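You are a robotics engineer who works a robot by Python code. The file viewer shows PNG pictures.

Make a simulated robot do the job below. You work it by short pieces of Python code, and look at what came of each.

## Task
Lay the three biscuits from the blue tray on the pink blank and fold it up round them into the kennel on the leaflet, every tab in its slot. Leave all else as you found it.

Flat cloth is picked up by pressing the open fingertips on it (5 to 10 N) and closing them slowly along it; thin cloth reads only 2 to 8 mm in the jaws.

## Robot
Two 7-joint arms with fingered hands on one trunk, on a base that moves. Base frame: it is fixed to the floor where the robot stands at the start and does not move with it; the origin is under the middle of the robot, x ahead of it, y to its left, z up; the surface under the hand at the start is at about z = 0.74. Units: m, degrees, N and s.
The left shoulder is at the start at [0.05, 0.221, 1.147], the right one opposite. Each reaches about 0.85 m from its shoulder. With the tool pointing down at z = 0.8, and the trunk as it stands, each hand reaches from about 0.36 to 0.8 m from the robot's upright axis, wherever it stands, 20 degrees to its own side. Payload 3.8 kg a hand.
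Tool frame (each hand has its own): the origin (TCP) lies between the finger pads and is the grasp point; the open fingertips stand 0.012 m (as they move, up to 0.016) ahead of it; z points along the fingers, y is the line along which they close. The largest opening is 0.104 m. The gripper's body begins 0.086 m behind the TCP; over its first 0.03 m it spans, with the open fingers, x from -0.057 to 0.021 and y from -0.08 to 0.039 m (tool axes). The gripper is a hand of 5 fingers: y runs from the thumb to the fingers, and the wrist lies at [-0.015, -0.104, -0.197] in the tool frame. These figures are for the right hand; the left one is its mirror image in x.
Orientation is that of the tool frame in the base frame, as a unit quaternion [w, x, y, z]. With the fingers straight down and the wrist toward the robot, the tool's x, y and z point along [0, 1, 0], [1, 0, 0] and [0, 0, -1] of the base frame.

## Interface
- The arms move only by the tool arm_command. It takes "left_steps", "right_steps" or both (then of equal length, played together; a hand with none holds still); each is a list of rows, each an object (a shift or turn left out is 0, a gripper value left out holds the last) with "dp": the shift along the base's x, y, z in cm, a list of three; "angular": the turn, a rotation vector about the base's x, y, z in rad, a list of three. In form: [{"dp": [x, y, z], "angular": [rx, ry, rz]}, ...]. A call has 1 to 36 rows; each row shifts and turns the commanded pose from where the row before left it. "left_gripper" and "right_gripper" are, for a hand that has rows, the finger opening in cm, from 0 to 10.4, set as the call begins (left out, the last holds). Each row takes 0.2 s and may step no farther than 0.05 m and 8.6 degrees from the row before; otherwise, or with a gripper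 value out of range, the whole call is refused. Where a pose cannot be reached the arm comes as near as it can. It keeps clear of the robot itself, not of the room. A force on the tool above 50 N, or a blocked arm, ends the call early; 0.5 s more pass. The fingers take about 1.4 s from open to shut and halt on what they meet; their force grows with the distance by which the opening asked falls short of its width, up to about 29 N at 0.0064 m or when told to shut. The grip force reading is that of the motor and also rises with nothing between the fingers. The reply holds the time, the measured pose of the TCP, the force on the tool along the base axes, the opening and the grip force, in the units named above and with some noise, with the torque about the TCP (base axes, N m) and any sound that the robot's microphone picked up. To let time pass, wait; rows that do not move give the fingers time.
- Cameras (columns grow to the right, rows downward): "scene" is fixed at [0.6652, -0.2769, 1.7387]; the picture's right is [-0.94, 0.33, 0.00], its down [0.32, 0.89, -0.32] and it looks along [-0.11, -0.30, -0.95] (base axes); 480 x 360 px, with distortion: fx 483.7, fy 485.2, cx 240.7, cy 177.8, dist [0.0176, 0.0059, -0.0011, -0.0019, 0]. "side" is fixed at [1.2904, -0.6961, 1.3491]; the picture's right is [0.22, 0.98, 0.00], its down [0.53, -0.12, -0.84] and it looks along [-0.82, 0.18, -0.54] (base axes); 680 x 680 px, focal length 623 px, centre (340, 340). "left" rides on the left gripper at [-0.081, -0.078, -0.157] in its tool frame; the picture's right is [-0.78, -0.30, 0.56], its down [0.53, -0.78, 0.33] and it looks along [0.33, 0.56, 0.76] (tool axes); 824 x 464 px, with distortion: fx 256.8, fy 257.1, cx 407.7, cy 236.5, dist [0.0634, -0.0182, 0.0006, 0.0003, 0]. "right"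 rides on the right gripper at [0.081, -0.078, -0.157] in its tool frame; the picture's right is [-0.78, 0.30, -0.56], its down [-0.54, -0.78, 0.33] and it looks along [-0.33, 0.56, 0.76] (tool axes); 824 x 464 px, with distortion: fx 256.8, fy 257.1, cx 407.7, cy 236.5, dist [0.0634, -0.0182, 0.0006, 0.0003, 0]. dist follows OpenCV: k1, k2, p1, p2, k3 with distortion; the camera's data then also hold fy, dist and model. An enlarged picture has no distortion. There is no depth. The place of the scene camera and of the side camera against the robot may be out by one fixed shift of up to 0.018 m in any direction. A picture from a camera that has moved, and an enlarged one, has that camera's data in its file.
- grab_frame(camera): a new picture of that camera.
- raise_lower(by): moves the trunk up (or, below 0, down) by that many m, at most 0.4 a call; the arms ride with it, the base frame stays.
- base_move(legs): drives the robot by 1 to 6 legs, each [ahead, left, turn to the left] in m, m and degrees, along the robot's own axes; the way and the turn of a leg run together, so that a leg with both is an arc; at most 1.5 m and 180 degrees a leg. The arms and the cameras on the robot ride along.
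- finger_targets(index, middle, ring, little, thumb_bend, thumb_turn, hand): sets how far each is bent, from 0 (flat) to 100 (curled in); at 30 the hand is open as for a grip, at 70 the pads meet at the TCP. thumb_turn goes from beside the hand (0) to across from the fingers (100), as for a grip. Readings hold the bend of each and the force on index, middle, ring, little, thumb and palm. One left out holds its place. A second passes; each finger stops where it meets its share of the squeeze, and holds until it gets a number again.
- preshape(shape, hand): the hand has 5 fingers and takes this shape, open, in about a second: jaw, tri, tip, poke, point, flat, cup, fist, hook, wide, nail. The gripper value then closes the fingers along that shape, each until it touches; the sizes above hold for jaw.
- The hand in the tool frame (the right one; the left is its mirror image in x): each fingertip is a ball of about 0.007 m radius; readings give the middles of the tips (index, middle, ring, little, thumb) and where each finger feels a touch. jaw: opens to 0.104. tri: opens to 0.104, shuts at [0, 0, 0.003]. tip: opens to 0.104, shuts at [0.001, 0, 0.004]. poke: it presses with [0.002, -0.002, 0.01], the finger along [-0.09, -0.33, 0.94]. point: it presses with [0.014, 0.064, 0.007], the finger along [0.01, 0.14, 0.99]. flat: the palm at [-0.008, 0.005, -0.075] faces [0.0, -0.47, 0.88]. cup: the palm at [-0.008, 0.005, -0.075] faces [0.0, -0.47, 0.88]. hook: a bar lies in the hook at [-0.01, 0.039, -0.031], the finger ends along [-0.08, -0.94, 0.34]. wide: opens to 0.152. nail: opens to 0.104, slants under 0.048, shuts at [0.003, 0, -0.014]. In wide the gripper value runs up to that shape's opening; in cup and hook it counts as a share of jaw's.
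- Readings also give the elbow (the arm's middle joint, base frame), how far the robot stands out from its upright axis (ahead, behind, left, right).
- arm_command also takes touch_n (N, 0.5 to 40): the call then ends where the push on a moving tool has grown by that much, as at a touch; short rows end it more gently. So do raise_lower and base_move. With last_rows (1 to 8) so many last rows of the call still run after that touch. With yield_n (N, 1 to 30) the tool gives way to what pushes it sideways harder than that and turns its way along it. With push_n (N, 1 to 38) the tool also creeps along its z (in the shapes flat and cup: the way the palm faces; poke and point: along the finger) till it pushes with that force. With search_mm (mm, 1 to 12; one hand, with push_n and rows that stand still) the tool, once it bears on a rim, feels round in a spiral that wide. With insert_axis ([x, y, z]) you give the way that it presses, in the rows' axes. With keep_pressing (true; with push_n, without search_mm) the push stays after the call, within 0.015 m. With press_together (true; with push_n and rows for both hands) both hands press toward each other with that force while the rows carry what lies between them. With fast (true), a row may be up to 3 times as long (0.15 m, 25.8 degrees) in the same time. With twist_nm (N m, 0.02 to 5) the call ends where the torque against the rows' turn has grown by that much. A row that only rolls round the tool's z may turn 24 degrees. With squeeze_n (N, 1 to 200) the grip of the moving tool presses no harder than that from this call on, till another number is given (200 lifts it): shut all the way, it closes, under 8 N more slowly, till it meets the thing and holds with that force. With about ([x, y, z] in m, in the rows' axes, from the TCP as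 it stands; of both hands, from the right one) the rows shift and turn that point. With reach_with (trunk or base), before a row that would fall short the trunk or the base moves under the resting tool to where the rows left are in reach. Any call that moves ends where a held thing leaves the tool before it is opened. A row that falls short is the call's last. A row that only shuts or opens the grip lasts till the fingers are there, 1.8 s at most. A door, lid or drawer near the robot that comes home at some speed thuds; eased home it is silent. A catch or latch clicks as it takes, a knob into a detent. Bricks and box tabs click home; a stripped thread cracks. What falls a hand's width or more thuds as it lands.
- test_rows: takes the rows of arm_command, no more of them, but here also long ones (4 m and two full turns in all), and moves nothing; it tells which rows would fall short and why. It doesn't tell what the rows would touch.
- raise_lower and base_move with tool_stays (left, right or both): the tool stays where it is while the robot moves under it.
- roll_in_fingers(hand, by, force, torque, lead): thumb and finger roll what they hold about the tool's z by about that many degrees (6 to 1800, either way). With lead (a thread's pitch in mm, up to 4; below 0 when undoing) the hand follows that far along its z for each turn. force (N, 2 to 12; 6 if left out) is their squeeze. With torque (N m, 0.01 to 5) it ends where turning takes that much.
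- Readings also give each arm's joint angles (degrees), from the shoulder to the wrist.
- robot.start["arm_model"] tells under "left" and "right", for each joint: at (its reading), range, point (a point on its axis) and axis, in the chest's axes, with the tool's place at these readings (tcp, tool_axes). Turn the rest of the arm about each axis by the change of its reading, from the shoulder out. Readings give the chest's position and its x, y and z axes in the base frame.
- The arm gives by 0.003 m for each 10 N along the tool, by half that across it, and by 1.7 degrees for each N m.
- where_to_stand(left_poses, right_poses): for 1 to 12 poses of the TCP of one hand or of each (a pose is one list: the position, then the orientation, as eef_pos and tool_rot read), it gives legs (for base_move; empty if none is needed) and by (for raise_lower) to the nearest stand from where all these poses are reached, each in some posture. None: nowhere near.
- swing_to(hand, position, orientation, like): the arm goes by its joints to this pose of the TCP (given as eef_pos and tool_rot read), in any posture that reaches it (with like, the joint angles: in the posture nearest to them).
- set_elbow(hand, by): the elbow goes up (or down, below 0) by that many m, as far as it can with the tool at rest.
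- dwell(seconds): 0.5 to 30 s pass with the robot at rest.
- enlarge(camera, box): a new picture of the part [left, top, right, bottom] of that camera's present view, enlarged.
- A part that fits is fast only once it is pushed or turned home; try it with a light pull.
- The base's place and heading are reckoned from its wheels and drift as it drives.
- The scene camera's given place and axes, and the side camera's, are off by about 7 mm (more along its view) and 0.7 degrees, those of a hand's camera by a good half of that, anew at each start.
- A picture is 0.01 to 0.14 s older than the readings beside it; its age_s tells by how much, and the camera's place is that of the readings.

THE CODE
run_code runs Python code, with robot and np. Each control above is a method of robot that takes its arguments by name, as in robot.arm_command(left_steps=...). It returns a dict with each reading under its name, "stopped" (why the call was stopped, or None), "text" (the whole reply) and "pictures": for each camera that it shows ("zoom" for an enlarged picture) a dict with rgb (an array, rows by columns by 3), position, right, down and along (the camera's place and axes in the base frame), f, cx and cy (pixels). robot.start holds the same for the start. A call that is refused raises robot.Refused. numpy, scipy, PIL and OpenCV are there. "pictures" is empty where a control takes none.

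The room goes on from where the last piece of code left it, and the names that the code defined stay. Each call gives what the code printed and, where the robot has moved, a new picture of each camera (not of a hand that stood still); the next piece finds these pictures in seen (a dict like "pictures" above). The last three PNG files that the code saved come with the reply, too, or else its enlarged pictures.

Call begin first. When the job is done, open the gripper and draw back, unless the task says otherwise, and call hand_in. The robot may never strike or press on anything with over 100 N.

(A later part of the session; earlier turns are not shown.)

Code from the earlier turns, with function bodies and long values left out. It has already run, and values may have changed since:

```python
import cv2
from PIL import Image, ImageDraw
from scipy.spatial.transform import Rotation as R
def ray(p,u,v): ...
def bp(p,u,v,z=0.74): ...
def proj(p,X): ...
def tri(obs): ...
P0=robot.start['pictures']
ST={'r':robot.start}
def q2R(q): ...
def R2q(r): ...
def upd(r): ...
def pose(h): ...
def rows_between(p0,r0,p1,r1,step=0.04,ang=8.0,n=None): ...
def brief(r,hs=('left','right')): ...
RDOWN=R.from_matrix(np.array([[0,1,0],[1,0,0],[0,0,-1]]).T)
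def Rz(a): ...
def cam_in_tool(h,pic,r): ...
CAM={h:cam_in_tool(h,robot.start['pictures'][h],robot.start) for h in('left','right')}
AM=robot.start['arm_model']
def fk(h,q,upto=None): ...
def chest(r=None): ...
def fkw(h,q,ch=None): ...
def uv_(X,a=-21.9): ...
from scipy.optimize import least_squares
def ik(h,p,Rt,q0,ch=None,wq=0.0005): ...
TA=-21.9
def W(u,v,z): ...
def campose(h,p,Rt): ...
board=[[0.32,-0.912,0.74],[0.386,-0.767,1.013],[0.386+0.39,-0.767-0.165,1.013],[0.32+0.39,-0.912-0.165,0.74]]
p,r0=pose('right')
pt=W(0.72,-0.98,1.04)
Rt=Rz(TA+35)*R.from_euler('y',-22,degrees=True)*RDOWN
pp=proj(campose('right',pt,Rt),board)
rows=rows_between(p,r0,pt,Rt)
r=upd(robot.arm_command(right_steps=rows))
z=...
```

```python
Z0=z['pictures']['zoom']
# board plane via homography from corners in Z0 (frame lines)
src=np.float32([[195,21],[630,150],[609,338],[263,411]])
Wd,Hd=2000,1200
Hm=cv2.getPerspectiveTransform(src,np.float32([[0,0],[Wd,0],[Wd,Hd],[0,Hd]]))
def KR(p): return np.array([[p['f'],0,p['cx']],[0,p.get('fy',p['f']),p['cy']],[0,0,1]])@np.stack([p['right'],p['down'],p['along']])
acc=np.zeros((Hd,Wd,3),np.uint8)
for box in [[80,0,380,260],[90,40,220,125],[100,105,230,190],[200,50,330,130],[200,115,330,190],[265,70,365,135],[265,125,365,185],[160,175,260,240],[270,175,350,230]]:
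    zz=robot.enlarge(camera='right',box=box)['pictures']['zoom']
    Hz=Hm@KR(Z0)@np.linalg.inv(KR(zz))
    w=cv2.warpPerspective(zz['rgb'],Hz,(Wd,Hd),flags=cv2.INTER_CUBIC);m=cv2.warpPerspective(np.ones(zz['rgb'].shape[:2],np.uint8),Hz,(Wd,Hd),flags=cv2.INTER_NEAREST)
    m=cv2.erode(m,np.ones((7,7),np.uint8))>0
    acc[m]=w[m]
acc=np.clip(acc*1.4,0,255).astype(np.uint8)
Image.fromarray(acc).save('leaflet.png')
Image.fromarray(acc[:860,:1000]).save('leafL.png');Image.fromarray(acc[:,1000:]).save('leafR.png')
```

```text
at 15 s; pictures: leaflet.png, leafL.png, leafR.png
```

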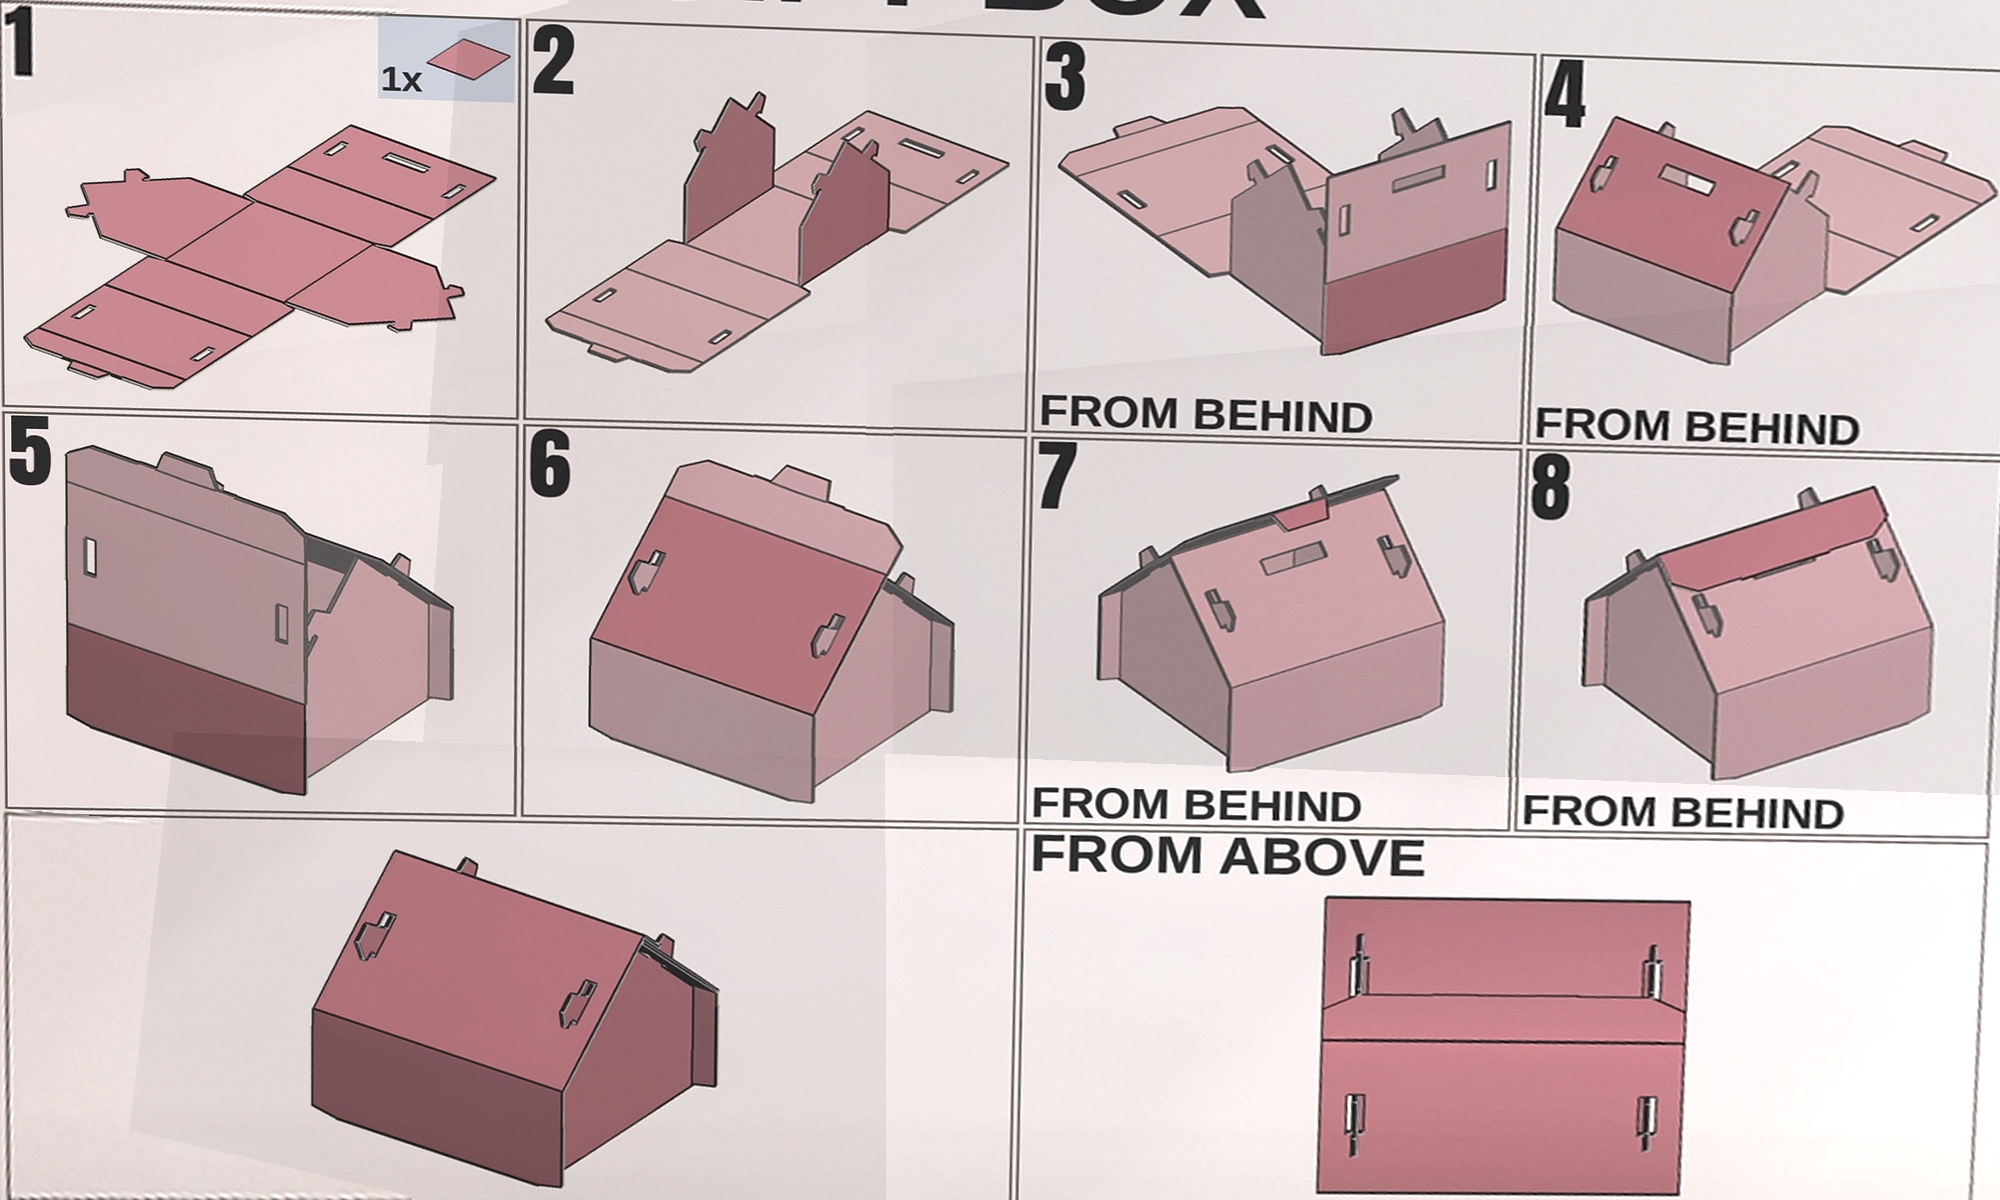

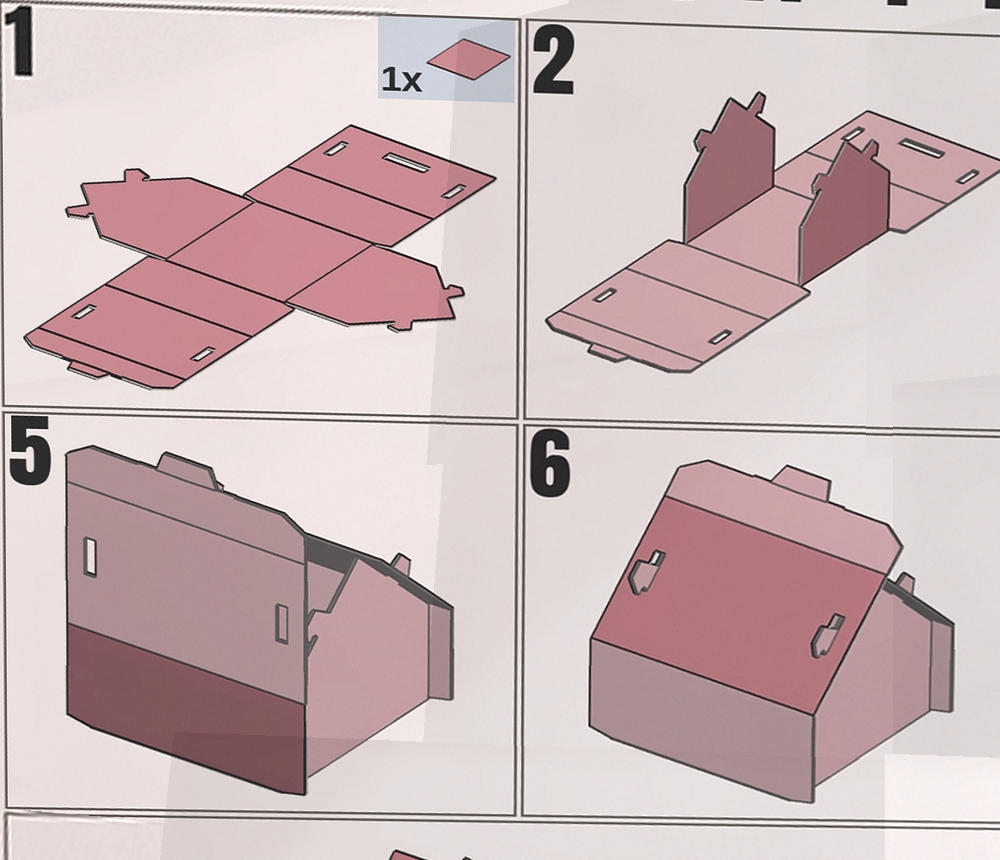

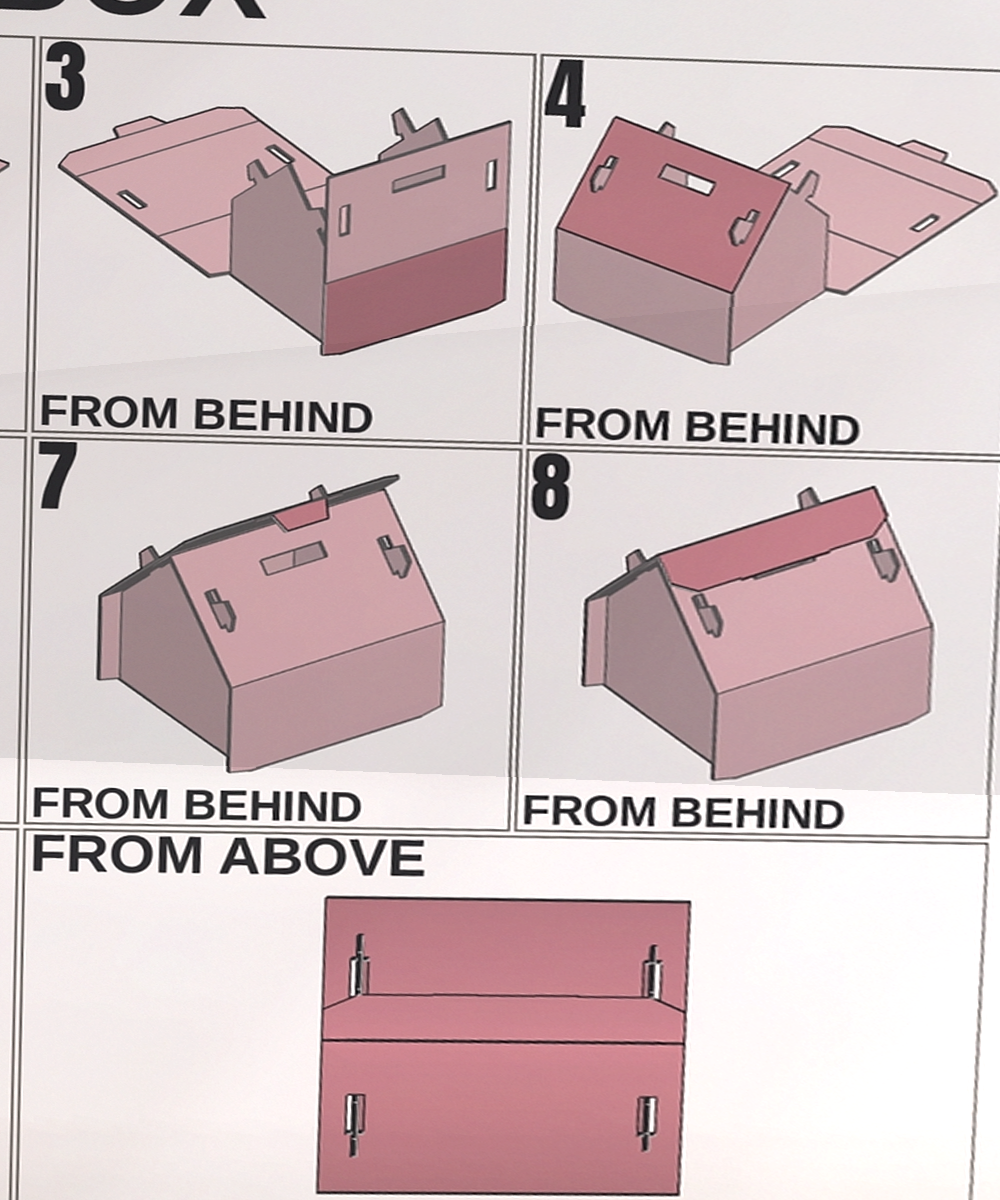

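```python
p,r0=pose('right')
rows=rows_between(p,r0,W(0.5,-0.9,1.07),Rz(TA+10)*RDOWN)
print(robot.test_rows(right_steps=rows)['text'])
r=upd(robot.arm_command(right_steps=rows)); brief(r)
for q0 in ([0,30,0,90,0,-60,0],[20,40,-30,100,60,-70,-30],[-20,40,40,110,60,-70,0]):
    print(ik('right',W(0.5,-0.78,1.0),Rz(TA+10)*RDOWN,q0))
```

```text
every row is in reach
right fingertips at the last pose, as now bent (base frame): [[0.186, -1.03, 1.066], [0.184, -1.047, 1.065], [0.18, -1.064, 1.069], [0.175, -1.078, 1.088], [0.07, -1.012, 1.068]]
t=17.4 stopped=None
 left: p=[0.2441, -0.5031, 1.046] q=[0.0, 0.826, 0.564, 0.001] F=[0.0, 0.6, -0.8] w=0.1041 ff=[0.1, 0.1, 0.0, 0.0, 0.0, 0.0] J=[85.1, 57.2, -55.7, 137.4, 65.5, -101.0, 69.9]
 right: p=[0.1294, -1.0255, 1.0716] q=[-0.002, 0.777, 0.629, -0.002] F=[1.0, -0.1, 0.3] w=0.1038 ff=[0.0, 0.0, 0.1, 0.0, 0.1, 0.0] J=[10.6, 106.5, 8.0, 108.1, 101.7, -58.4, 12.2]
  >> right joints allow a turn about the tool's z of: [150.0, -130.0]
(array([  37.471 ,   23.8199,    2.8222,  122.0179,   32.1284, -111.7667,    5.7825]), np.float64(1.3289620378829104e-06), np.float64(0.0013752556212364953))
(array([ 38.6308,  45.9205,  -7.7876, 122.0207,  49.9783, -98.538 ,  21.3852]), np.float64(1.0572649758163942e-06), np.float64(0.0017369109806953402))
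(array([  37.5436,   37.6259,   -3.3621,  122.0211,   43.8297, -104.0509,   16.1293]), np.float64(1.9066241755963868e-06), np.float64(0.0032258824555933285))
at 17 s; pictures: scene, right, side
```

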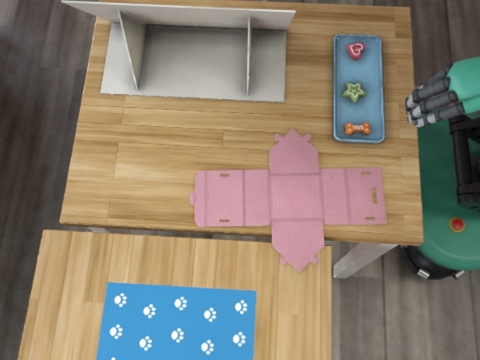

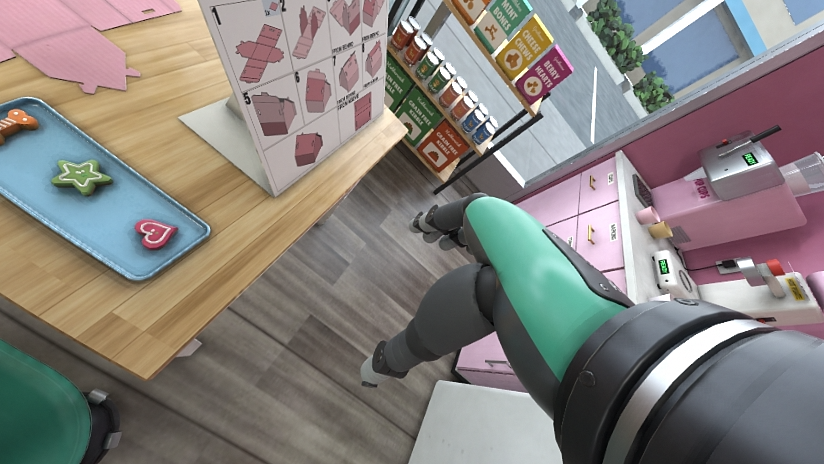

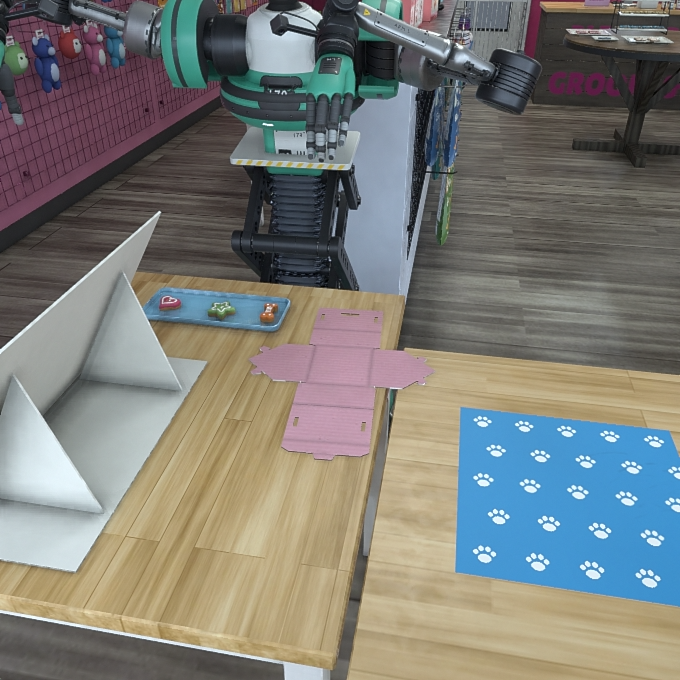

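```python
r=upd(robot.base_move(legs=[[0.0,0.235,0],[0.03,0,0]])); brief(r); print(r['robot x, y, heading'], r['stands out'])
print(uv_([*r['robot x, y, heading'][:2],0]))
```

```text
t=19.9 stopped=None
 left: p=[0.3562, -0.2871, 1.0482] q=[0.001, 0.824, 0.567, 0.001] F=[0.1, -1.1, 0.0] w=0.1041 ff=[0.0, 0.0, 0.0, 0.0, 0.0, 0.0] J=[85.1, 57.2, -55.7, 137.4, 65.5, -101.0, 69.9]
 right: p=[0.2426, -0.8097, 1.0733] q=[0.0, 0.776, 0.631, 0.0] F=[-0.6, 1.2, 0.2] w=0.1038 ff=[0.0, 0.0, 0.1, 0.0, 0.0, 0.0] J=[10.6, 106.5, 8.0, 108.0, 101.8, -58.4, 12.1]
[-0.0755, -0.2734, -20.8] [0.568, 0.357, 0.521, 0.572]
[ 0.0319 -0.2818  0.    ]
at 20 s; pictures: scene, right, left, side
```

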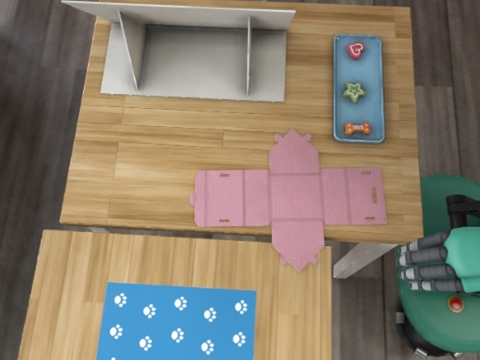

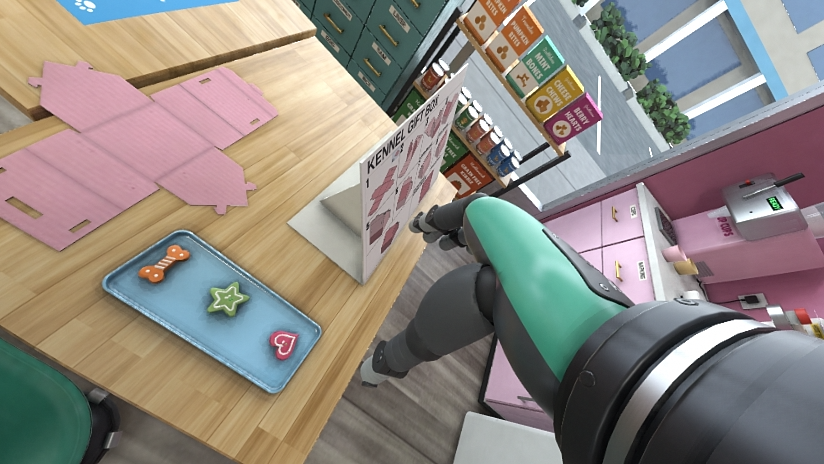

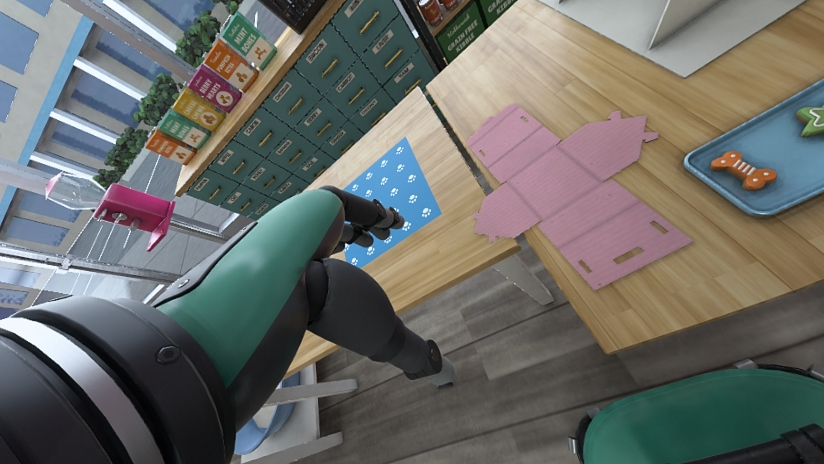

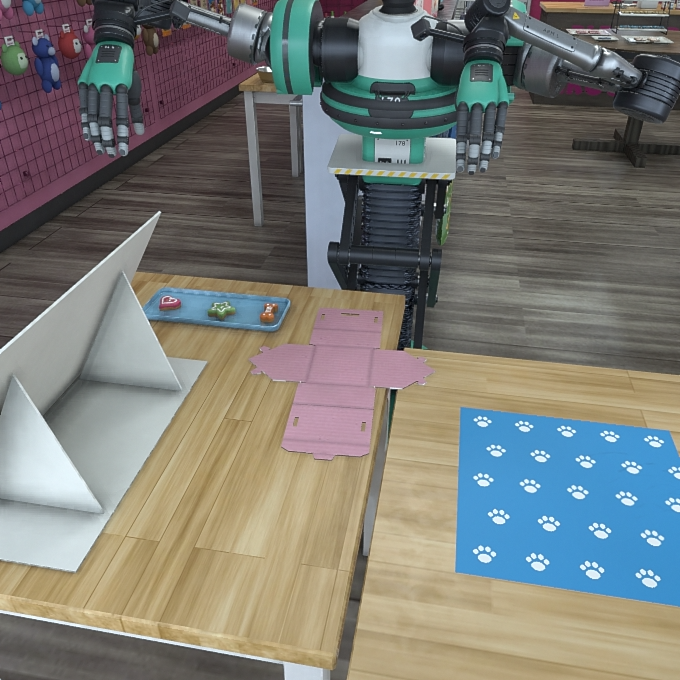

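```python
def Rx(a): return R.from_euler('x',a,degrees=True)
def Ry(a): return R.from_euler('y',a,degrees=True)
def move(left=None,right=None,step=0.04,ang=8.0,test=True,quiet=False,hold=0,**kw):
    n=1;T={}
    for h,t in(('left',left),('right',right)):
        if t is not None:
            p,r0=pose(h);T[h]=(p,r0,np.array(t[0],float),t[1] if t[1] is not None else r0)
            n=max(n,len(rows_between(*T[h],step=step,ang=ang)))
    a={h+'_steps':rows_between(*T[h],n=n)+[{'dp':[0,0,0]}]*hold for h in T}
    if test:
        t=robot.test_rows(**a)['text']
        if 'would fall short' in t:
            print('NOT MOVED:',t.split('\n')[0]);raise RuntimeError('short')
    r=upd(robot.arm_command(**a,**kw))
    if not quiet: brief(r,tuple(T))
    return r
VIEWS=[]
def snap(h,store=True):
    r=robot.grab_frame(camera=h); 
    if 'right_eef_pos' in r: upd(r)
    p=r['pictures'][h]
    if store: VIEWS.append((h,p))
    return p
move(left=(W(0.55,-0.12,0.95),Rz(TA-20)*RDOWN),right=(W(0.52,-0.55,0.95),Rz(TA+15)*RDOWN))
g=robot.grab_frame(camera='left');print(g.keys())
a=snap('left');b=snap('right')
```

```text
t=21.5 stopped=None
 left: p=[0.4682, -0.3157, 0.948] q=[-0.002, 0.914, 0.407, 0.0] F=[-0.4, 0.2, -0.1] w=0.1041 ff=[0.0, 0.0, 0.1, 0.0, 0.0, 0.0] J=[72.9, 56.9, -61.4, 115.7, 60.4, -71.4, 34.5]
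 right: p=[0.2816, -0.7045, 0.9482] q=[-0.002, 0.751, 0.66, -0.001] F=[0.2, -0.9, -0.3] w=0.1038 ff=[0.0, 0.0, 0.1, 0.1, 0.0, 0.0] J=[-14.7, 116.6, 13.7, 122.4, 81.5, -36.2, 39.7]
  >> left joints allow a turn about the tool's z of: [190.0, -160.0] | right joints allow a turn about the tool's z of: [140.0, -190.0]
dict_keys(['stopped', 'text', 'taken', 'pictures'])
at 22 s; pictures: scene, right, left, side
```

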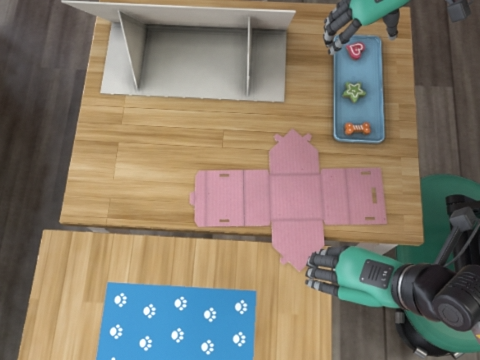

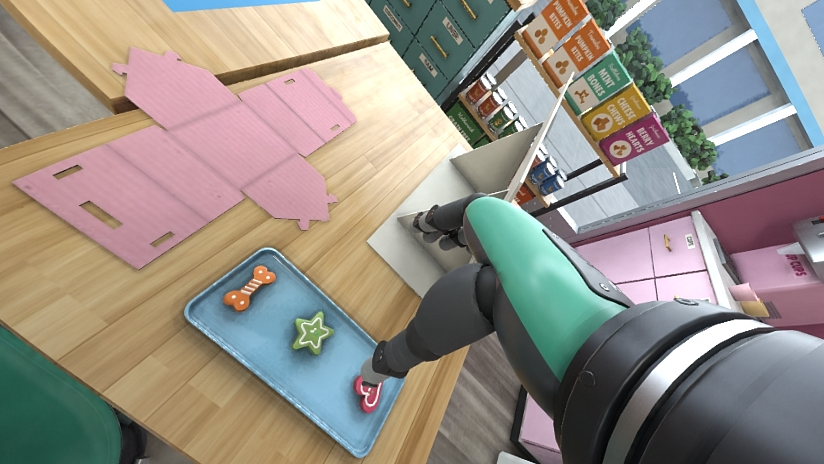

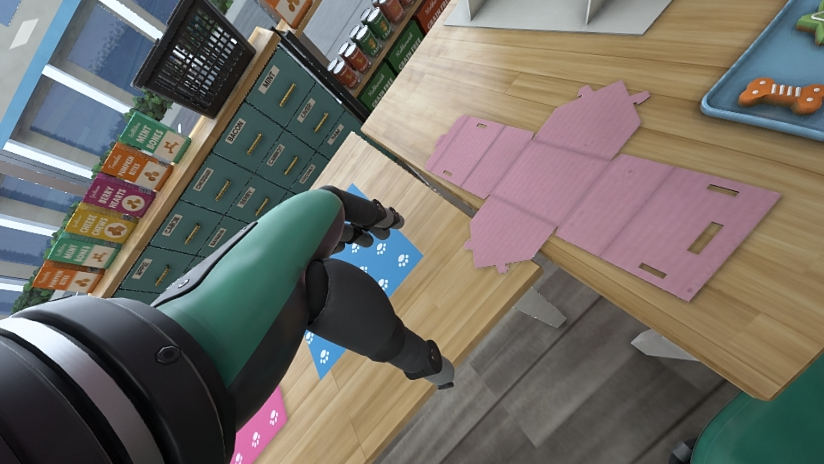

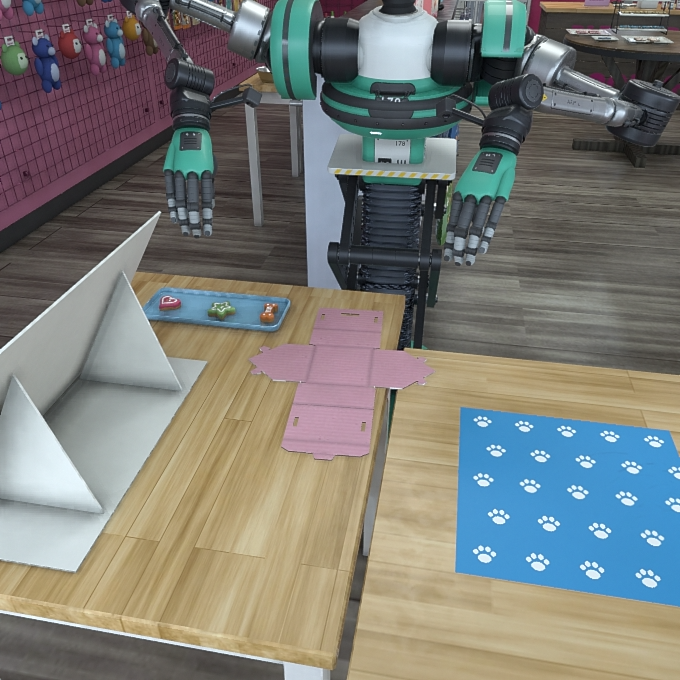

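```python
print(ST['r']['left_elbow'],ST['r']['right_elbow'])
r=upd(robot.set_elbow(hand='right',by=-0.12));print(r['right_elbow'],r['right_joint angles'])
move(left=(W(0.70,-0.17,0.86),Rz(TA-45)*RDOWN),hold=2); snap('left')
move(left=(W(0.75,-0.2,0.90),Rz(TA-10)*RDOWN),hold=2); snap('left')
move(left=(W(0.56,-0.22,0.88),Rz(TA-75)*RDOWN),hold=2); snap('left')
move(left=(W(0.62,-0.2,0.86),Rz(TA-35)*Ry(12)*RDOWN),hold=2); snap('left')
for i,(h,p) in enumerate(VIEWS[2:5]): Image.fromarray(p['rgb']).save(f'v{i}.png')
```

```text
[0.2926, 0.0698, 1.0829] [-0.1258, -0.768, 1.2627]
[-0.1419, -0.7881, 1.1639] [-54.4, 99.4, 61.5, 122.4, 73.8, -54.2, 33.1]
t=25.2 stopped=None
 left: p=[0.5861, -0.4179, 0.8594] q=[0.001, 0.98, 0.201, -0.001] F=[0.5, -0.6, 1.0] w=0.1042 ff=[0.1, 0.0, 0.1, 0.0, 0.0, 0.1] J=[75.3, 26.0, -63.8, 60.6, 76.4, -57.6, -19.7]
  >> left joints allow a turn about the tool's z of: [30.0, -120.0]
t=26.8 stopped=None
 left: p=[0.6208, -0.4656, 0.9015] q=[0.002, 0.873, 0.487, 0.001] F=[0.8, 0.1, -0.8] w=0.1042 ff=[0.1, 0.0, 0.0, 0.0, 0.0, 0.0] J=[84.1, 15.2, -70.7, 53.2, 53.2, -60.2, 28.3]
  >> left joints allow a turn about the tool's z of: [40.0, -50.0]
t=29.5 stopped=None
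 left: p=[0.4368, -0.4133, 0.8792] q=[-0.001, 0.998, -0.061, 0.002] F=[-0.8, -0.2, 0.2] w=0.1042 ff=[0.0, 0.0, 0.1, 0.0, 0.0, 0.0] J=[71.7, 38.2, -66.2, 91.4, 87.9, -64.4, -31.5]
  >> left joints allow a turn about the tool's z of: [130.0, -200.0]
t=31.2 stopped=None
 left: p=[0.501, -0.4188, 0.8584] q=[-0.101, 0.953, 0.283, -0.029] F=[-0.2, 0.3, 0.1] w=0.1042 ff=[0.0, 0.0, 0.0, 0.0, 0.0, 0.0] J=[78.4, 29.6, -73.2, 79.9, 66.9, -69.0, 12.1]
  >> left joints allow a turn about the tool's z of: [60.0, -120.0]
at 31 s; pictures: scene, left, side, v0.png, v1.png, v2.png
```

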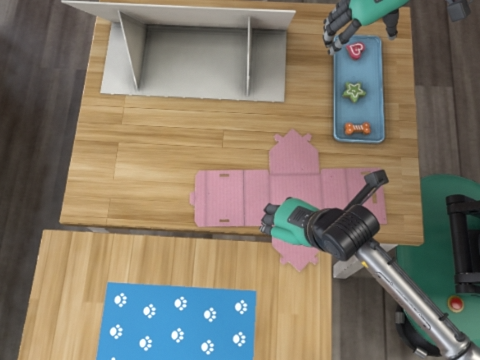

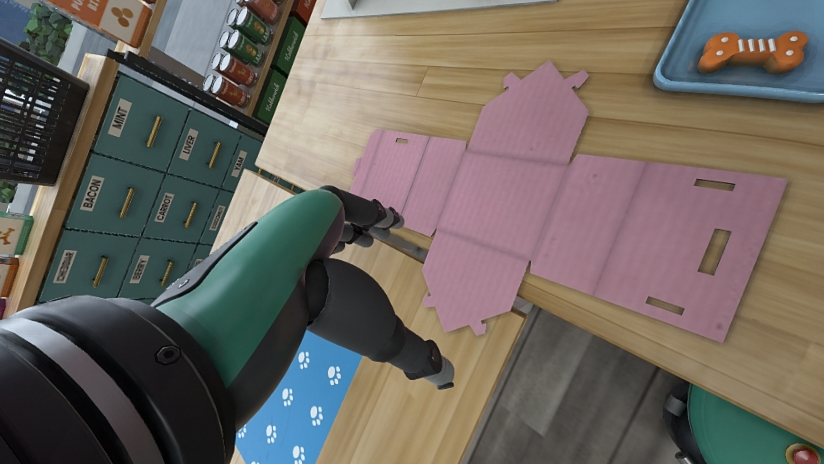

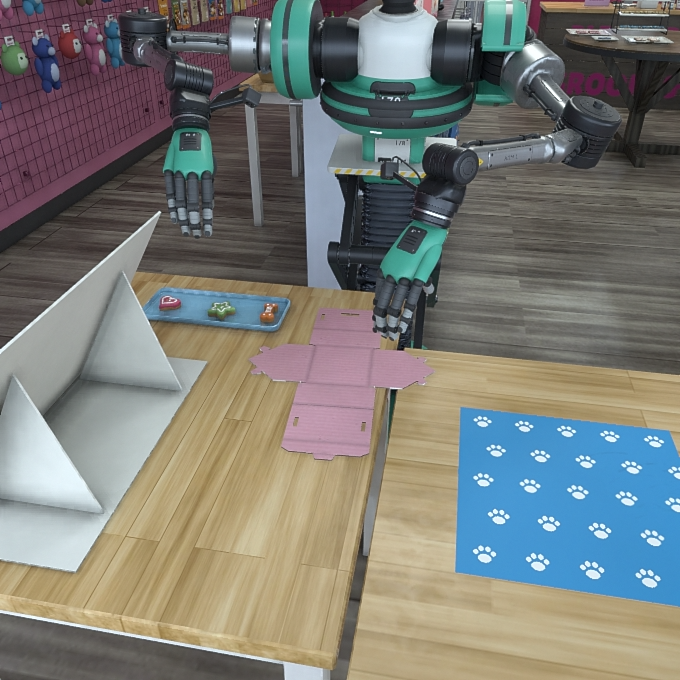

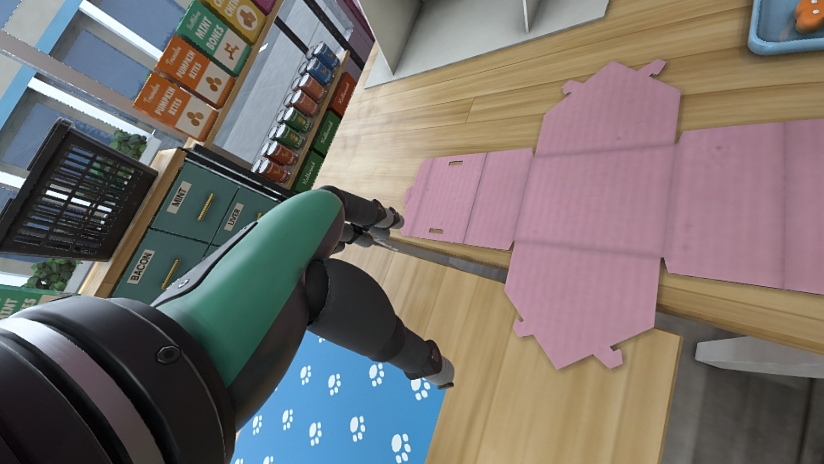

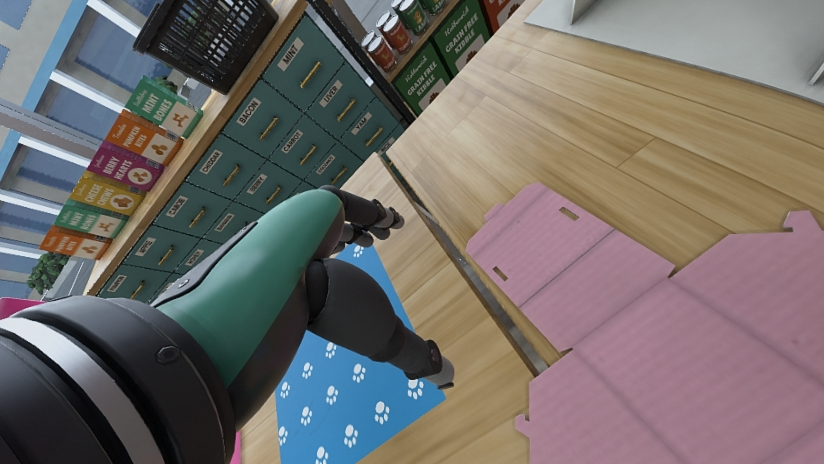

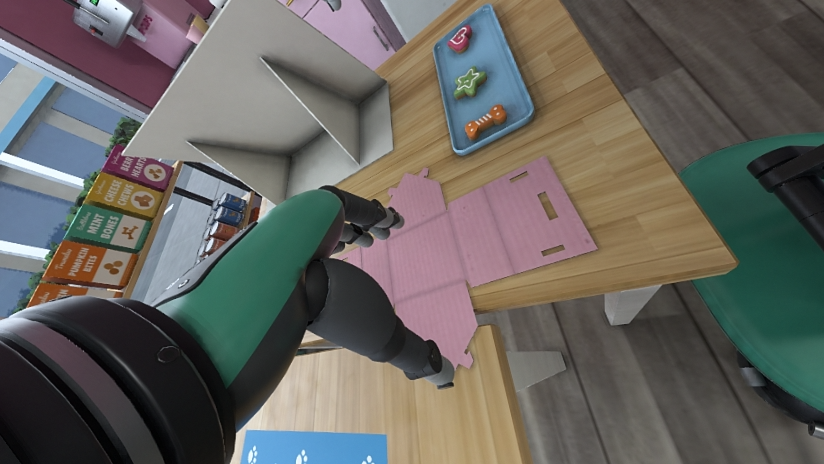

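```python
move(left=(W(0.52,0.02,0.92),Rz(TA-40)*RDOWN),hold=2); snap('left')
move(right=(W(0.55,-0.43,0.88),Rz(TA+35)*RDOWN),hold=2); snap('right')
move(right=(W(0.68,-0.40,0.86),Rz(TA+45)*RDOWN),hold=2); snap('right')
move(right=(W(0.74,-0.36,0.88),Rz(TA+15)*RDOWN),hold=2); snap('right')
move(right=(W(0.56,-0.36,0.88),Rz(TA+70)*RDOWN),hold=2); snap('right')
move(right=(W(0.60,-0.39,0.86),Rz(TA+25)*Ry(12)*RDOWN),hold=2); snap('right')
for i,(h,p) in enumerate(VIEWS[-5:-2]): Image.fromarray(p['rgb']).save(f'v{i}.png')
```

```text
t=33.3 stopped=None
 left: p=[0.4874, -0.1752, 0.9214] q=[-0.001, 0.97, 0.243, -0.002] F=[0.4, 0.1, -0.2] w=0.1042 ff=[0.0, 0.1, 0.0, 0.0, 0.0, 0.1] J=[66.1, 80.5, -59.9, 110.5, 94.1, -54.5, -15.2]
  >> left joints allow a turn about the tool's z of: [160.0, -170.0]
t=34.9 stopped=None
 right: p=[0.349, -0.604, 0.8813] q=[-0.001, 0.621, 0.784, 0.0] F=[-0.1, 0.3, 0.2] w=0.1039 ff=[0.0, 0.1, 0.1, 0.1, 0.0, 0.1] J=[-51.6, 128.6, 42.6, 113.0, 77.5, -28.6, 33.5]
  >> right joints allow a turn about the tool's z of: [80.0, 0.0]
NOT MOVED: right hand would fall short: row 4 (row 4: joint 1, 2 at its end (1 is at the shoulder); short by 0.018 m and 1.0 degrees; another posture of the arm reaches the last pose; with reach_with the robot looks for a place from which the rows are in reach)
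Traceback (most recent call last):
  File "code16", line 4, in <module>
    move(right=(W(0.68,-0.40,0.86),Rz(TA+45)*RDOWN),hold=2); snap('right')
    ~~~~^^^^^^^^^^^^^^^^^^^^^^^^^^^^^^^^^^^^^^^^^^^^^^^^^^^
  File "code14", line 14, in move
    print('NOT MOVED:',t.split('\n')[0]);raise RuntimeError('short')
                                         ^^^^^^^^^^^^^^^^^^^^^^^^^^^
RuntimeError: short
at 35 s; pictures: scene, right, left, side
```

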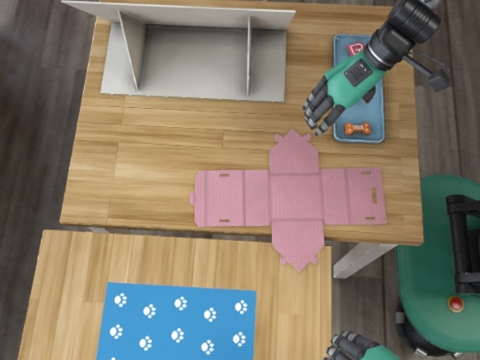

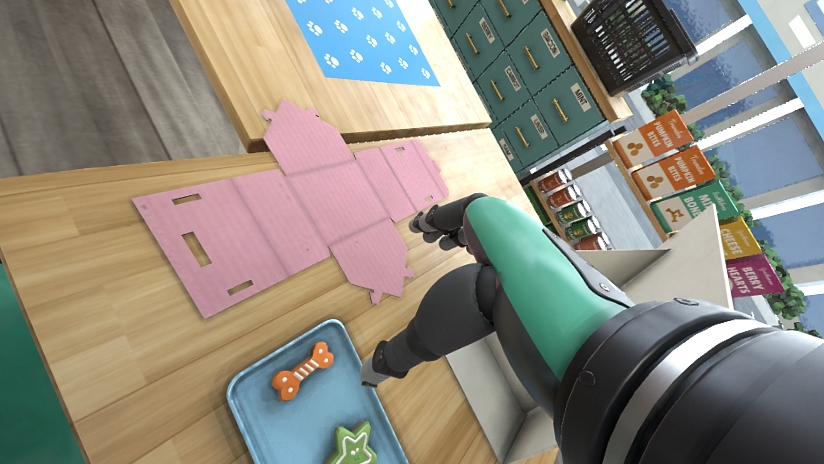

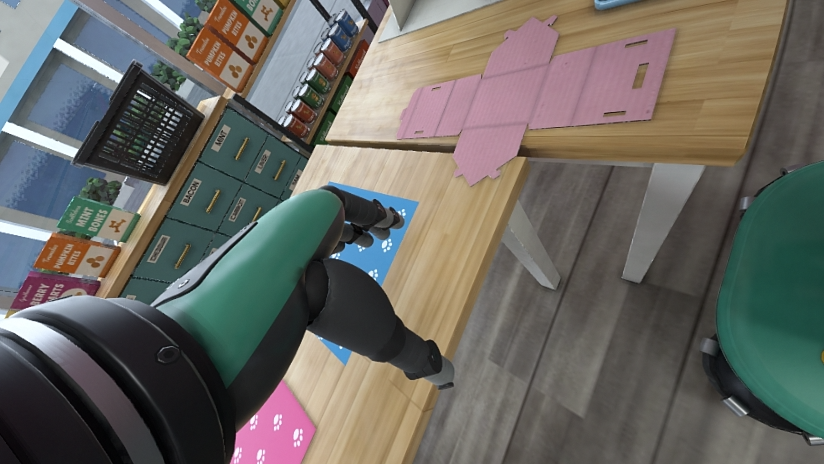

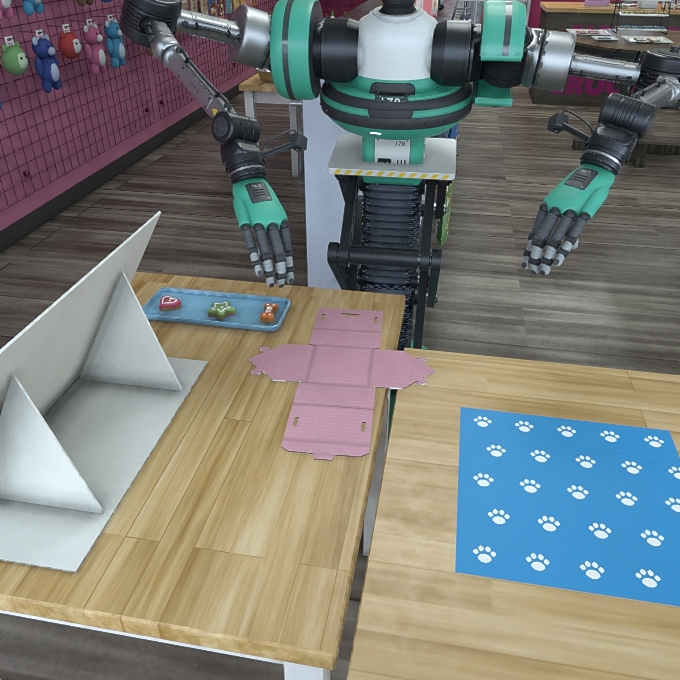

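```python
pt=W(0.55,-0.36,0.98);Rt=Rz(TA+25)*RDOWN
q,e,ea=ik('right',pt,Rt,[65,55,-55,115,60,-70,20]);print(q,e,ea)
q0=np.array(ST['r']['right_joint angles'])
for s in np.linspace(0,1,7):
    p_,_,pts=fkw('right',q0+(q-q0)*s);print(uv_(p_),uv_(pts[3]),uv_(pts[5]))
```

```text
[ 72.5317  43.5641 -55.6416 114.8087  56.4429 -82.1549  36.5983] 4.1679830173512227e-07 0.0009139887627848683
[ 0.5505 -0.4284  0.8805] [ 0.2725 -0.7146  1.2258] [ 0.4742 -0.5003  1.078 ]
[ 0.5681 -0.584   0.9224] [ 0.1955 -0.7606  1.2313] [ 0.4636 -0.6059  1.1189]
[ 0.5463 -0.6667  0.9291] [ 0.1373 -0.7875  1.1899] [ 0.4383 -0.6708  1.1249]
[ 0.5339 -0.6619  0.9093] [ 0.122  -0.7924  1.1229] [ 0.431  -0.6796  1.1071]
[ 0.545  -0.5848  0.9014] [ 0.1562 -0.7748  1.0621] [ 0.4499 -0.6304  1.0986]
[ 0.558  -0.4709  0.9285] [ 0.226  -0.7366  1.0366] [ 0.4715 -0.5355  1.1244]
[ 0.55 -0.36  0.98] [ 0.3032 -0.682   1.0612] [ 0.4616 -0.4177  1.1772]
at 35 s; pictures: none, as the robot has not moved
```

```python
move(right=(W(0.48,-0.40,1.0),Rz(TA+35)*RDOWN))
pt=W(0.50,-0.33,1.02);Rt=Rz(TA+35)*RDOWN
q,e,ea=ik('right',pt,Rt,[65,65,-55,125,60,-70,20]);print(q,e,ea)
q0=np.array(ST['r']['right_joint angles'])
for s in np.linspace(0,1,7):
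    p_,_,pts=fkw('right',q0+(q-q0)*s);print(uv_(p_),uv_(pts[3]),uv_(pts[5]))
```

```text
t=36.2 stopped=None
 right: p=[0.2964, -0.5526, 0.9996] q=[0.002, 0.623, 0.782, 0.0] F=[-0.4, 0.2, 0.0] w=0.1039 ff=[0.1, 0.1, 0.1, 0.0, 0.1, 0.1] J=[-32.3, 121.9, 46.8, 129.1, 88.1, -44.1, 36.3]
  >> right joints allow a turn about the tool's z of: [90.0, -130.0]
[ 78.0673  43.3078 -55.6027 121.2219  65.1805 -84.6348  34.9168] 6.301061100705444e-07 0.0011562771590597765
[ 0.4813 -0.3997  0.9994] [ 0.2188 -0.7362  1.2632] [ 0.4036 -0.472   1.1962]
[ 0.5074 -0.5097  1.0198] [ 0.1563 -0.7724  1.2355] [ 0.4035 -0.5561  1.2123]
[ 0.5078 -0.5666  1.0156] [ 0.1232 -0.7911  1.1786] [ 0.3972 -0.6104  1.205 ]
[ 0.5095 -0.5597  0.9981] [ 0.1307 -0.7904  1.114 ] [ 0.4033 -0.62    1.1854]
[ 0.5164 -0.4997  0.99  ] [ 0.1762 -0.7701  1.0659] [ 0.4224 -0.5812  1.1759]
[ 0.5158 -0.4128  1.0006] [ 0.244  -0.7324  1.0529] [ 0.4361 -0.5024  1.1894]
[ 0.5  -0.33  1.02] [ 0.3114 -0.6808  1.0818] [ 0.423  -0.4022  1.2172]
at 36 s; pictures: scene, right, side
```

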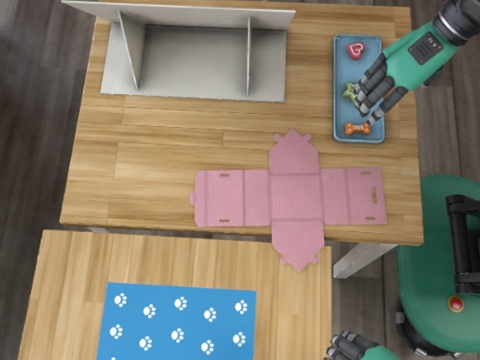

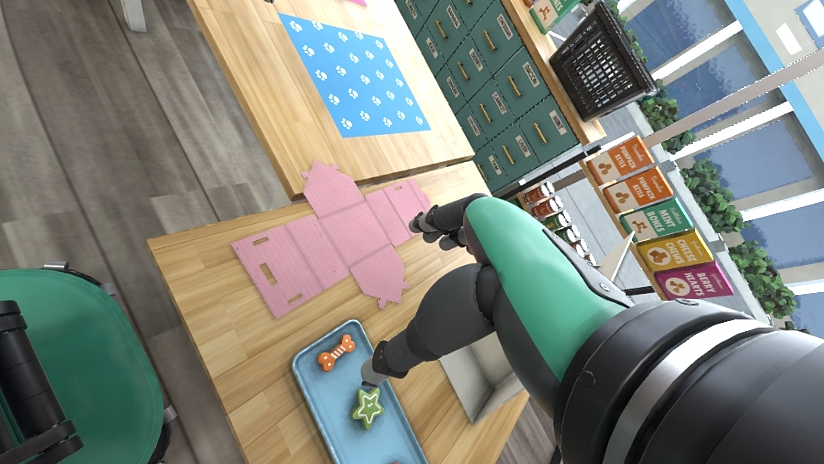

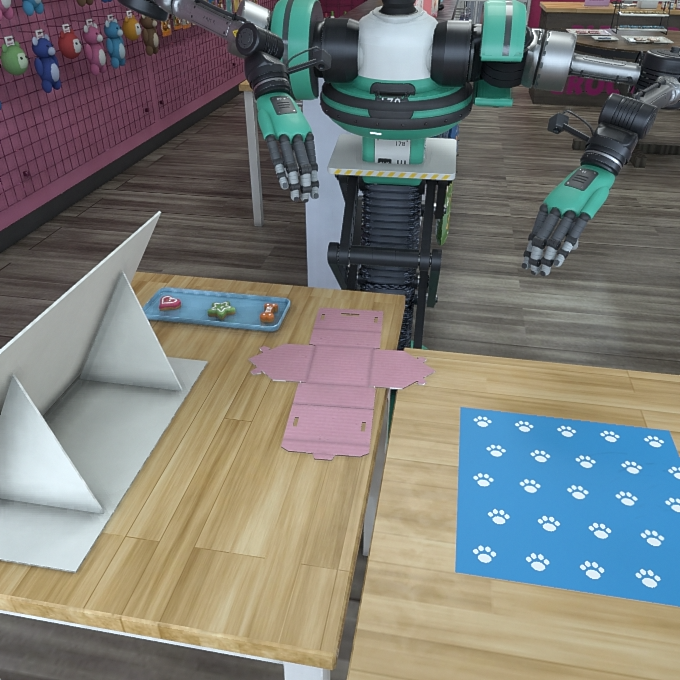

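```python
snap('right')
r=upd(robot.swing_to(hand='right',position=[float(a) for a in pt],orientation=R2q(Rt),like=[float(a) for a in q]));brief(r,('right',))
move(right=(W(0.68,-0.39,0.86),Rz(TA+45)*RDOWN),hold=2); snap('right')
move(right=(W(0.74,-0.36,0.88),Rz(TA+15)*RDOWN),hold=2); snap('right')
move(right=(W(0.56,-0.36,0.88),Rz(TA+70)*RDOWN),hold=2); snap('right')
move(right=(W(0.60,-0.39,0.86),Rz(TA+25)*Ry(12)*RDOWN),hold=2); snap('right')
for i,(h,p) in enumerate(VIEWS[-4:-1]): Image.fromarray(p['rgb']).save(f'v{i}.png')
```

```text
t=40.5 stopped=None
 right: p=[0.341, -0.4942, 1.0205] q=[0.0, 0.622, 0.783, 0.0] F=[0.0, -0.2, 0.9] w=0.1039 ff=[0.0, 0.0, 0.1, 0.0, 0.1, 0.1] J=[76.2, 42.2, -53.7, 120.9, 64.2, -85.8, 34.1]
t=42.5 stopped=None
 right: p=[0.484, -0.613, 0.8594] q=[0.0, 0.551, 0.835, 0.001] F=[0.5, -0.2, -0.1] w=0.1039 ff=[0.0, 0.0, 0.0, 0.1, 0.0, 0.0] J=[69.1, 31.1, -57.8, 71.7, 70.0, -60.3, -14.1]
  >> right joints allow a turn about the tool's z of: [130.0, -40.0]
t=43.9 stopped=None
 right: p=[0.554, -0.6118, 0.8808] q=[0.0, 0.749, 0.663, 0.0] F=[-0.1, -0.7, 0.2] w=0.1039 ff=[0.0, 0.0, 0.0, 0.0, 0.1, 0.0] J=[77.3, 18.1, -62.8, 57.6, 49.2, -60.9, 22.3]
  >> right joints allow a turn about the tool's z of: [60.0, -40.0]
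t=46.0 stopped=None
 right: p=[0.3856, -0.5403, 0.8792] q=[-0.001, 0.357, 0.934, 0.0] F=[-0.2, -0.1, -0.6] w=0.1039 ff=[0.1, 0.0, 0.0, 0.1, 0.1, 0.1] J=[65.0, 42.2, -58.2, 96.2, 82.3, -66.3, -26.1]
  >> right joints allow a turn about the tool's z of: [190.0, -140.0]
t=47.7 stopped=None
 right: p=[0.4117, -0.5872, 0.8593] q=[-0.072, 0.686, 0.72, -0.076] F=[-0.1, 0.7, -0.2] w=0.1039 ff=[0.0, 0.1, 0.1, 0.1, 0.0, 0.0] J=[69.6, 37.5, -63.7, 91.6, 57.7, -75.0, 24.1]
  >> right joints allow a turn about the tool's z of: [130.0, -90.0]
at 48 s; pictures: scene, right, side, v0.png, v1.png, v2.png
```

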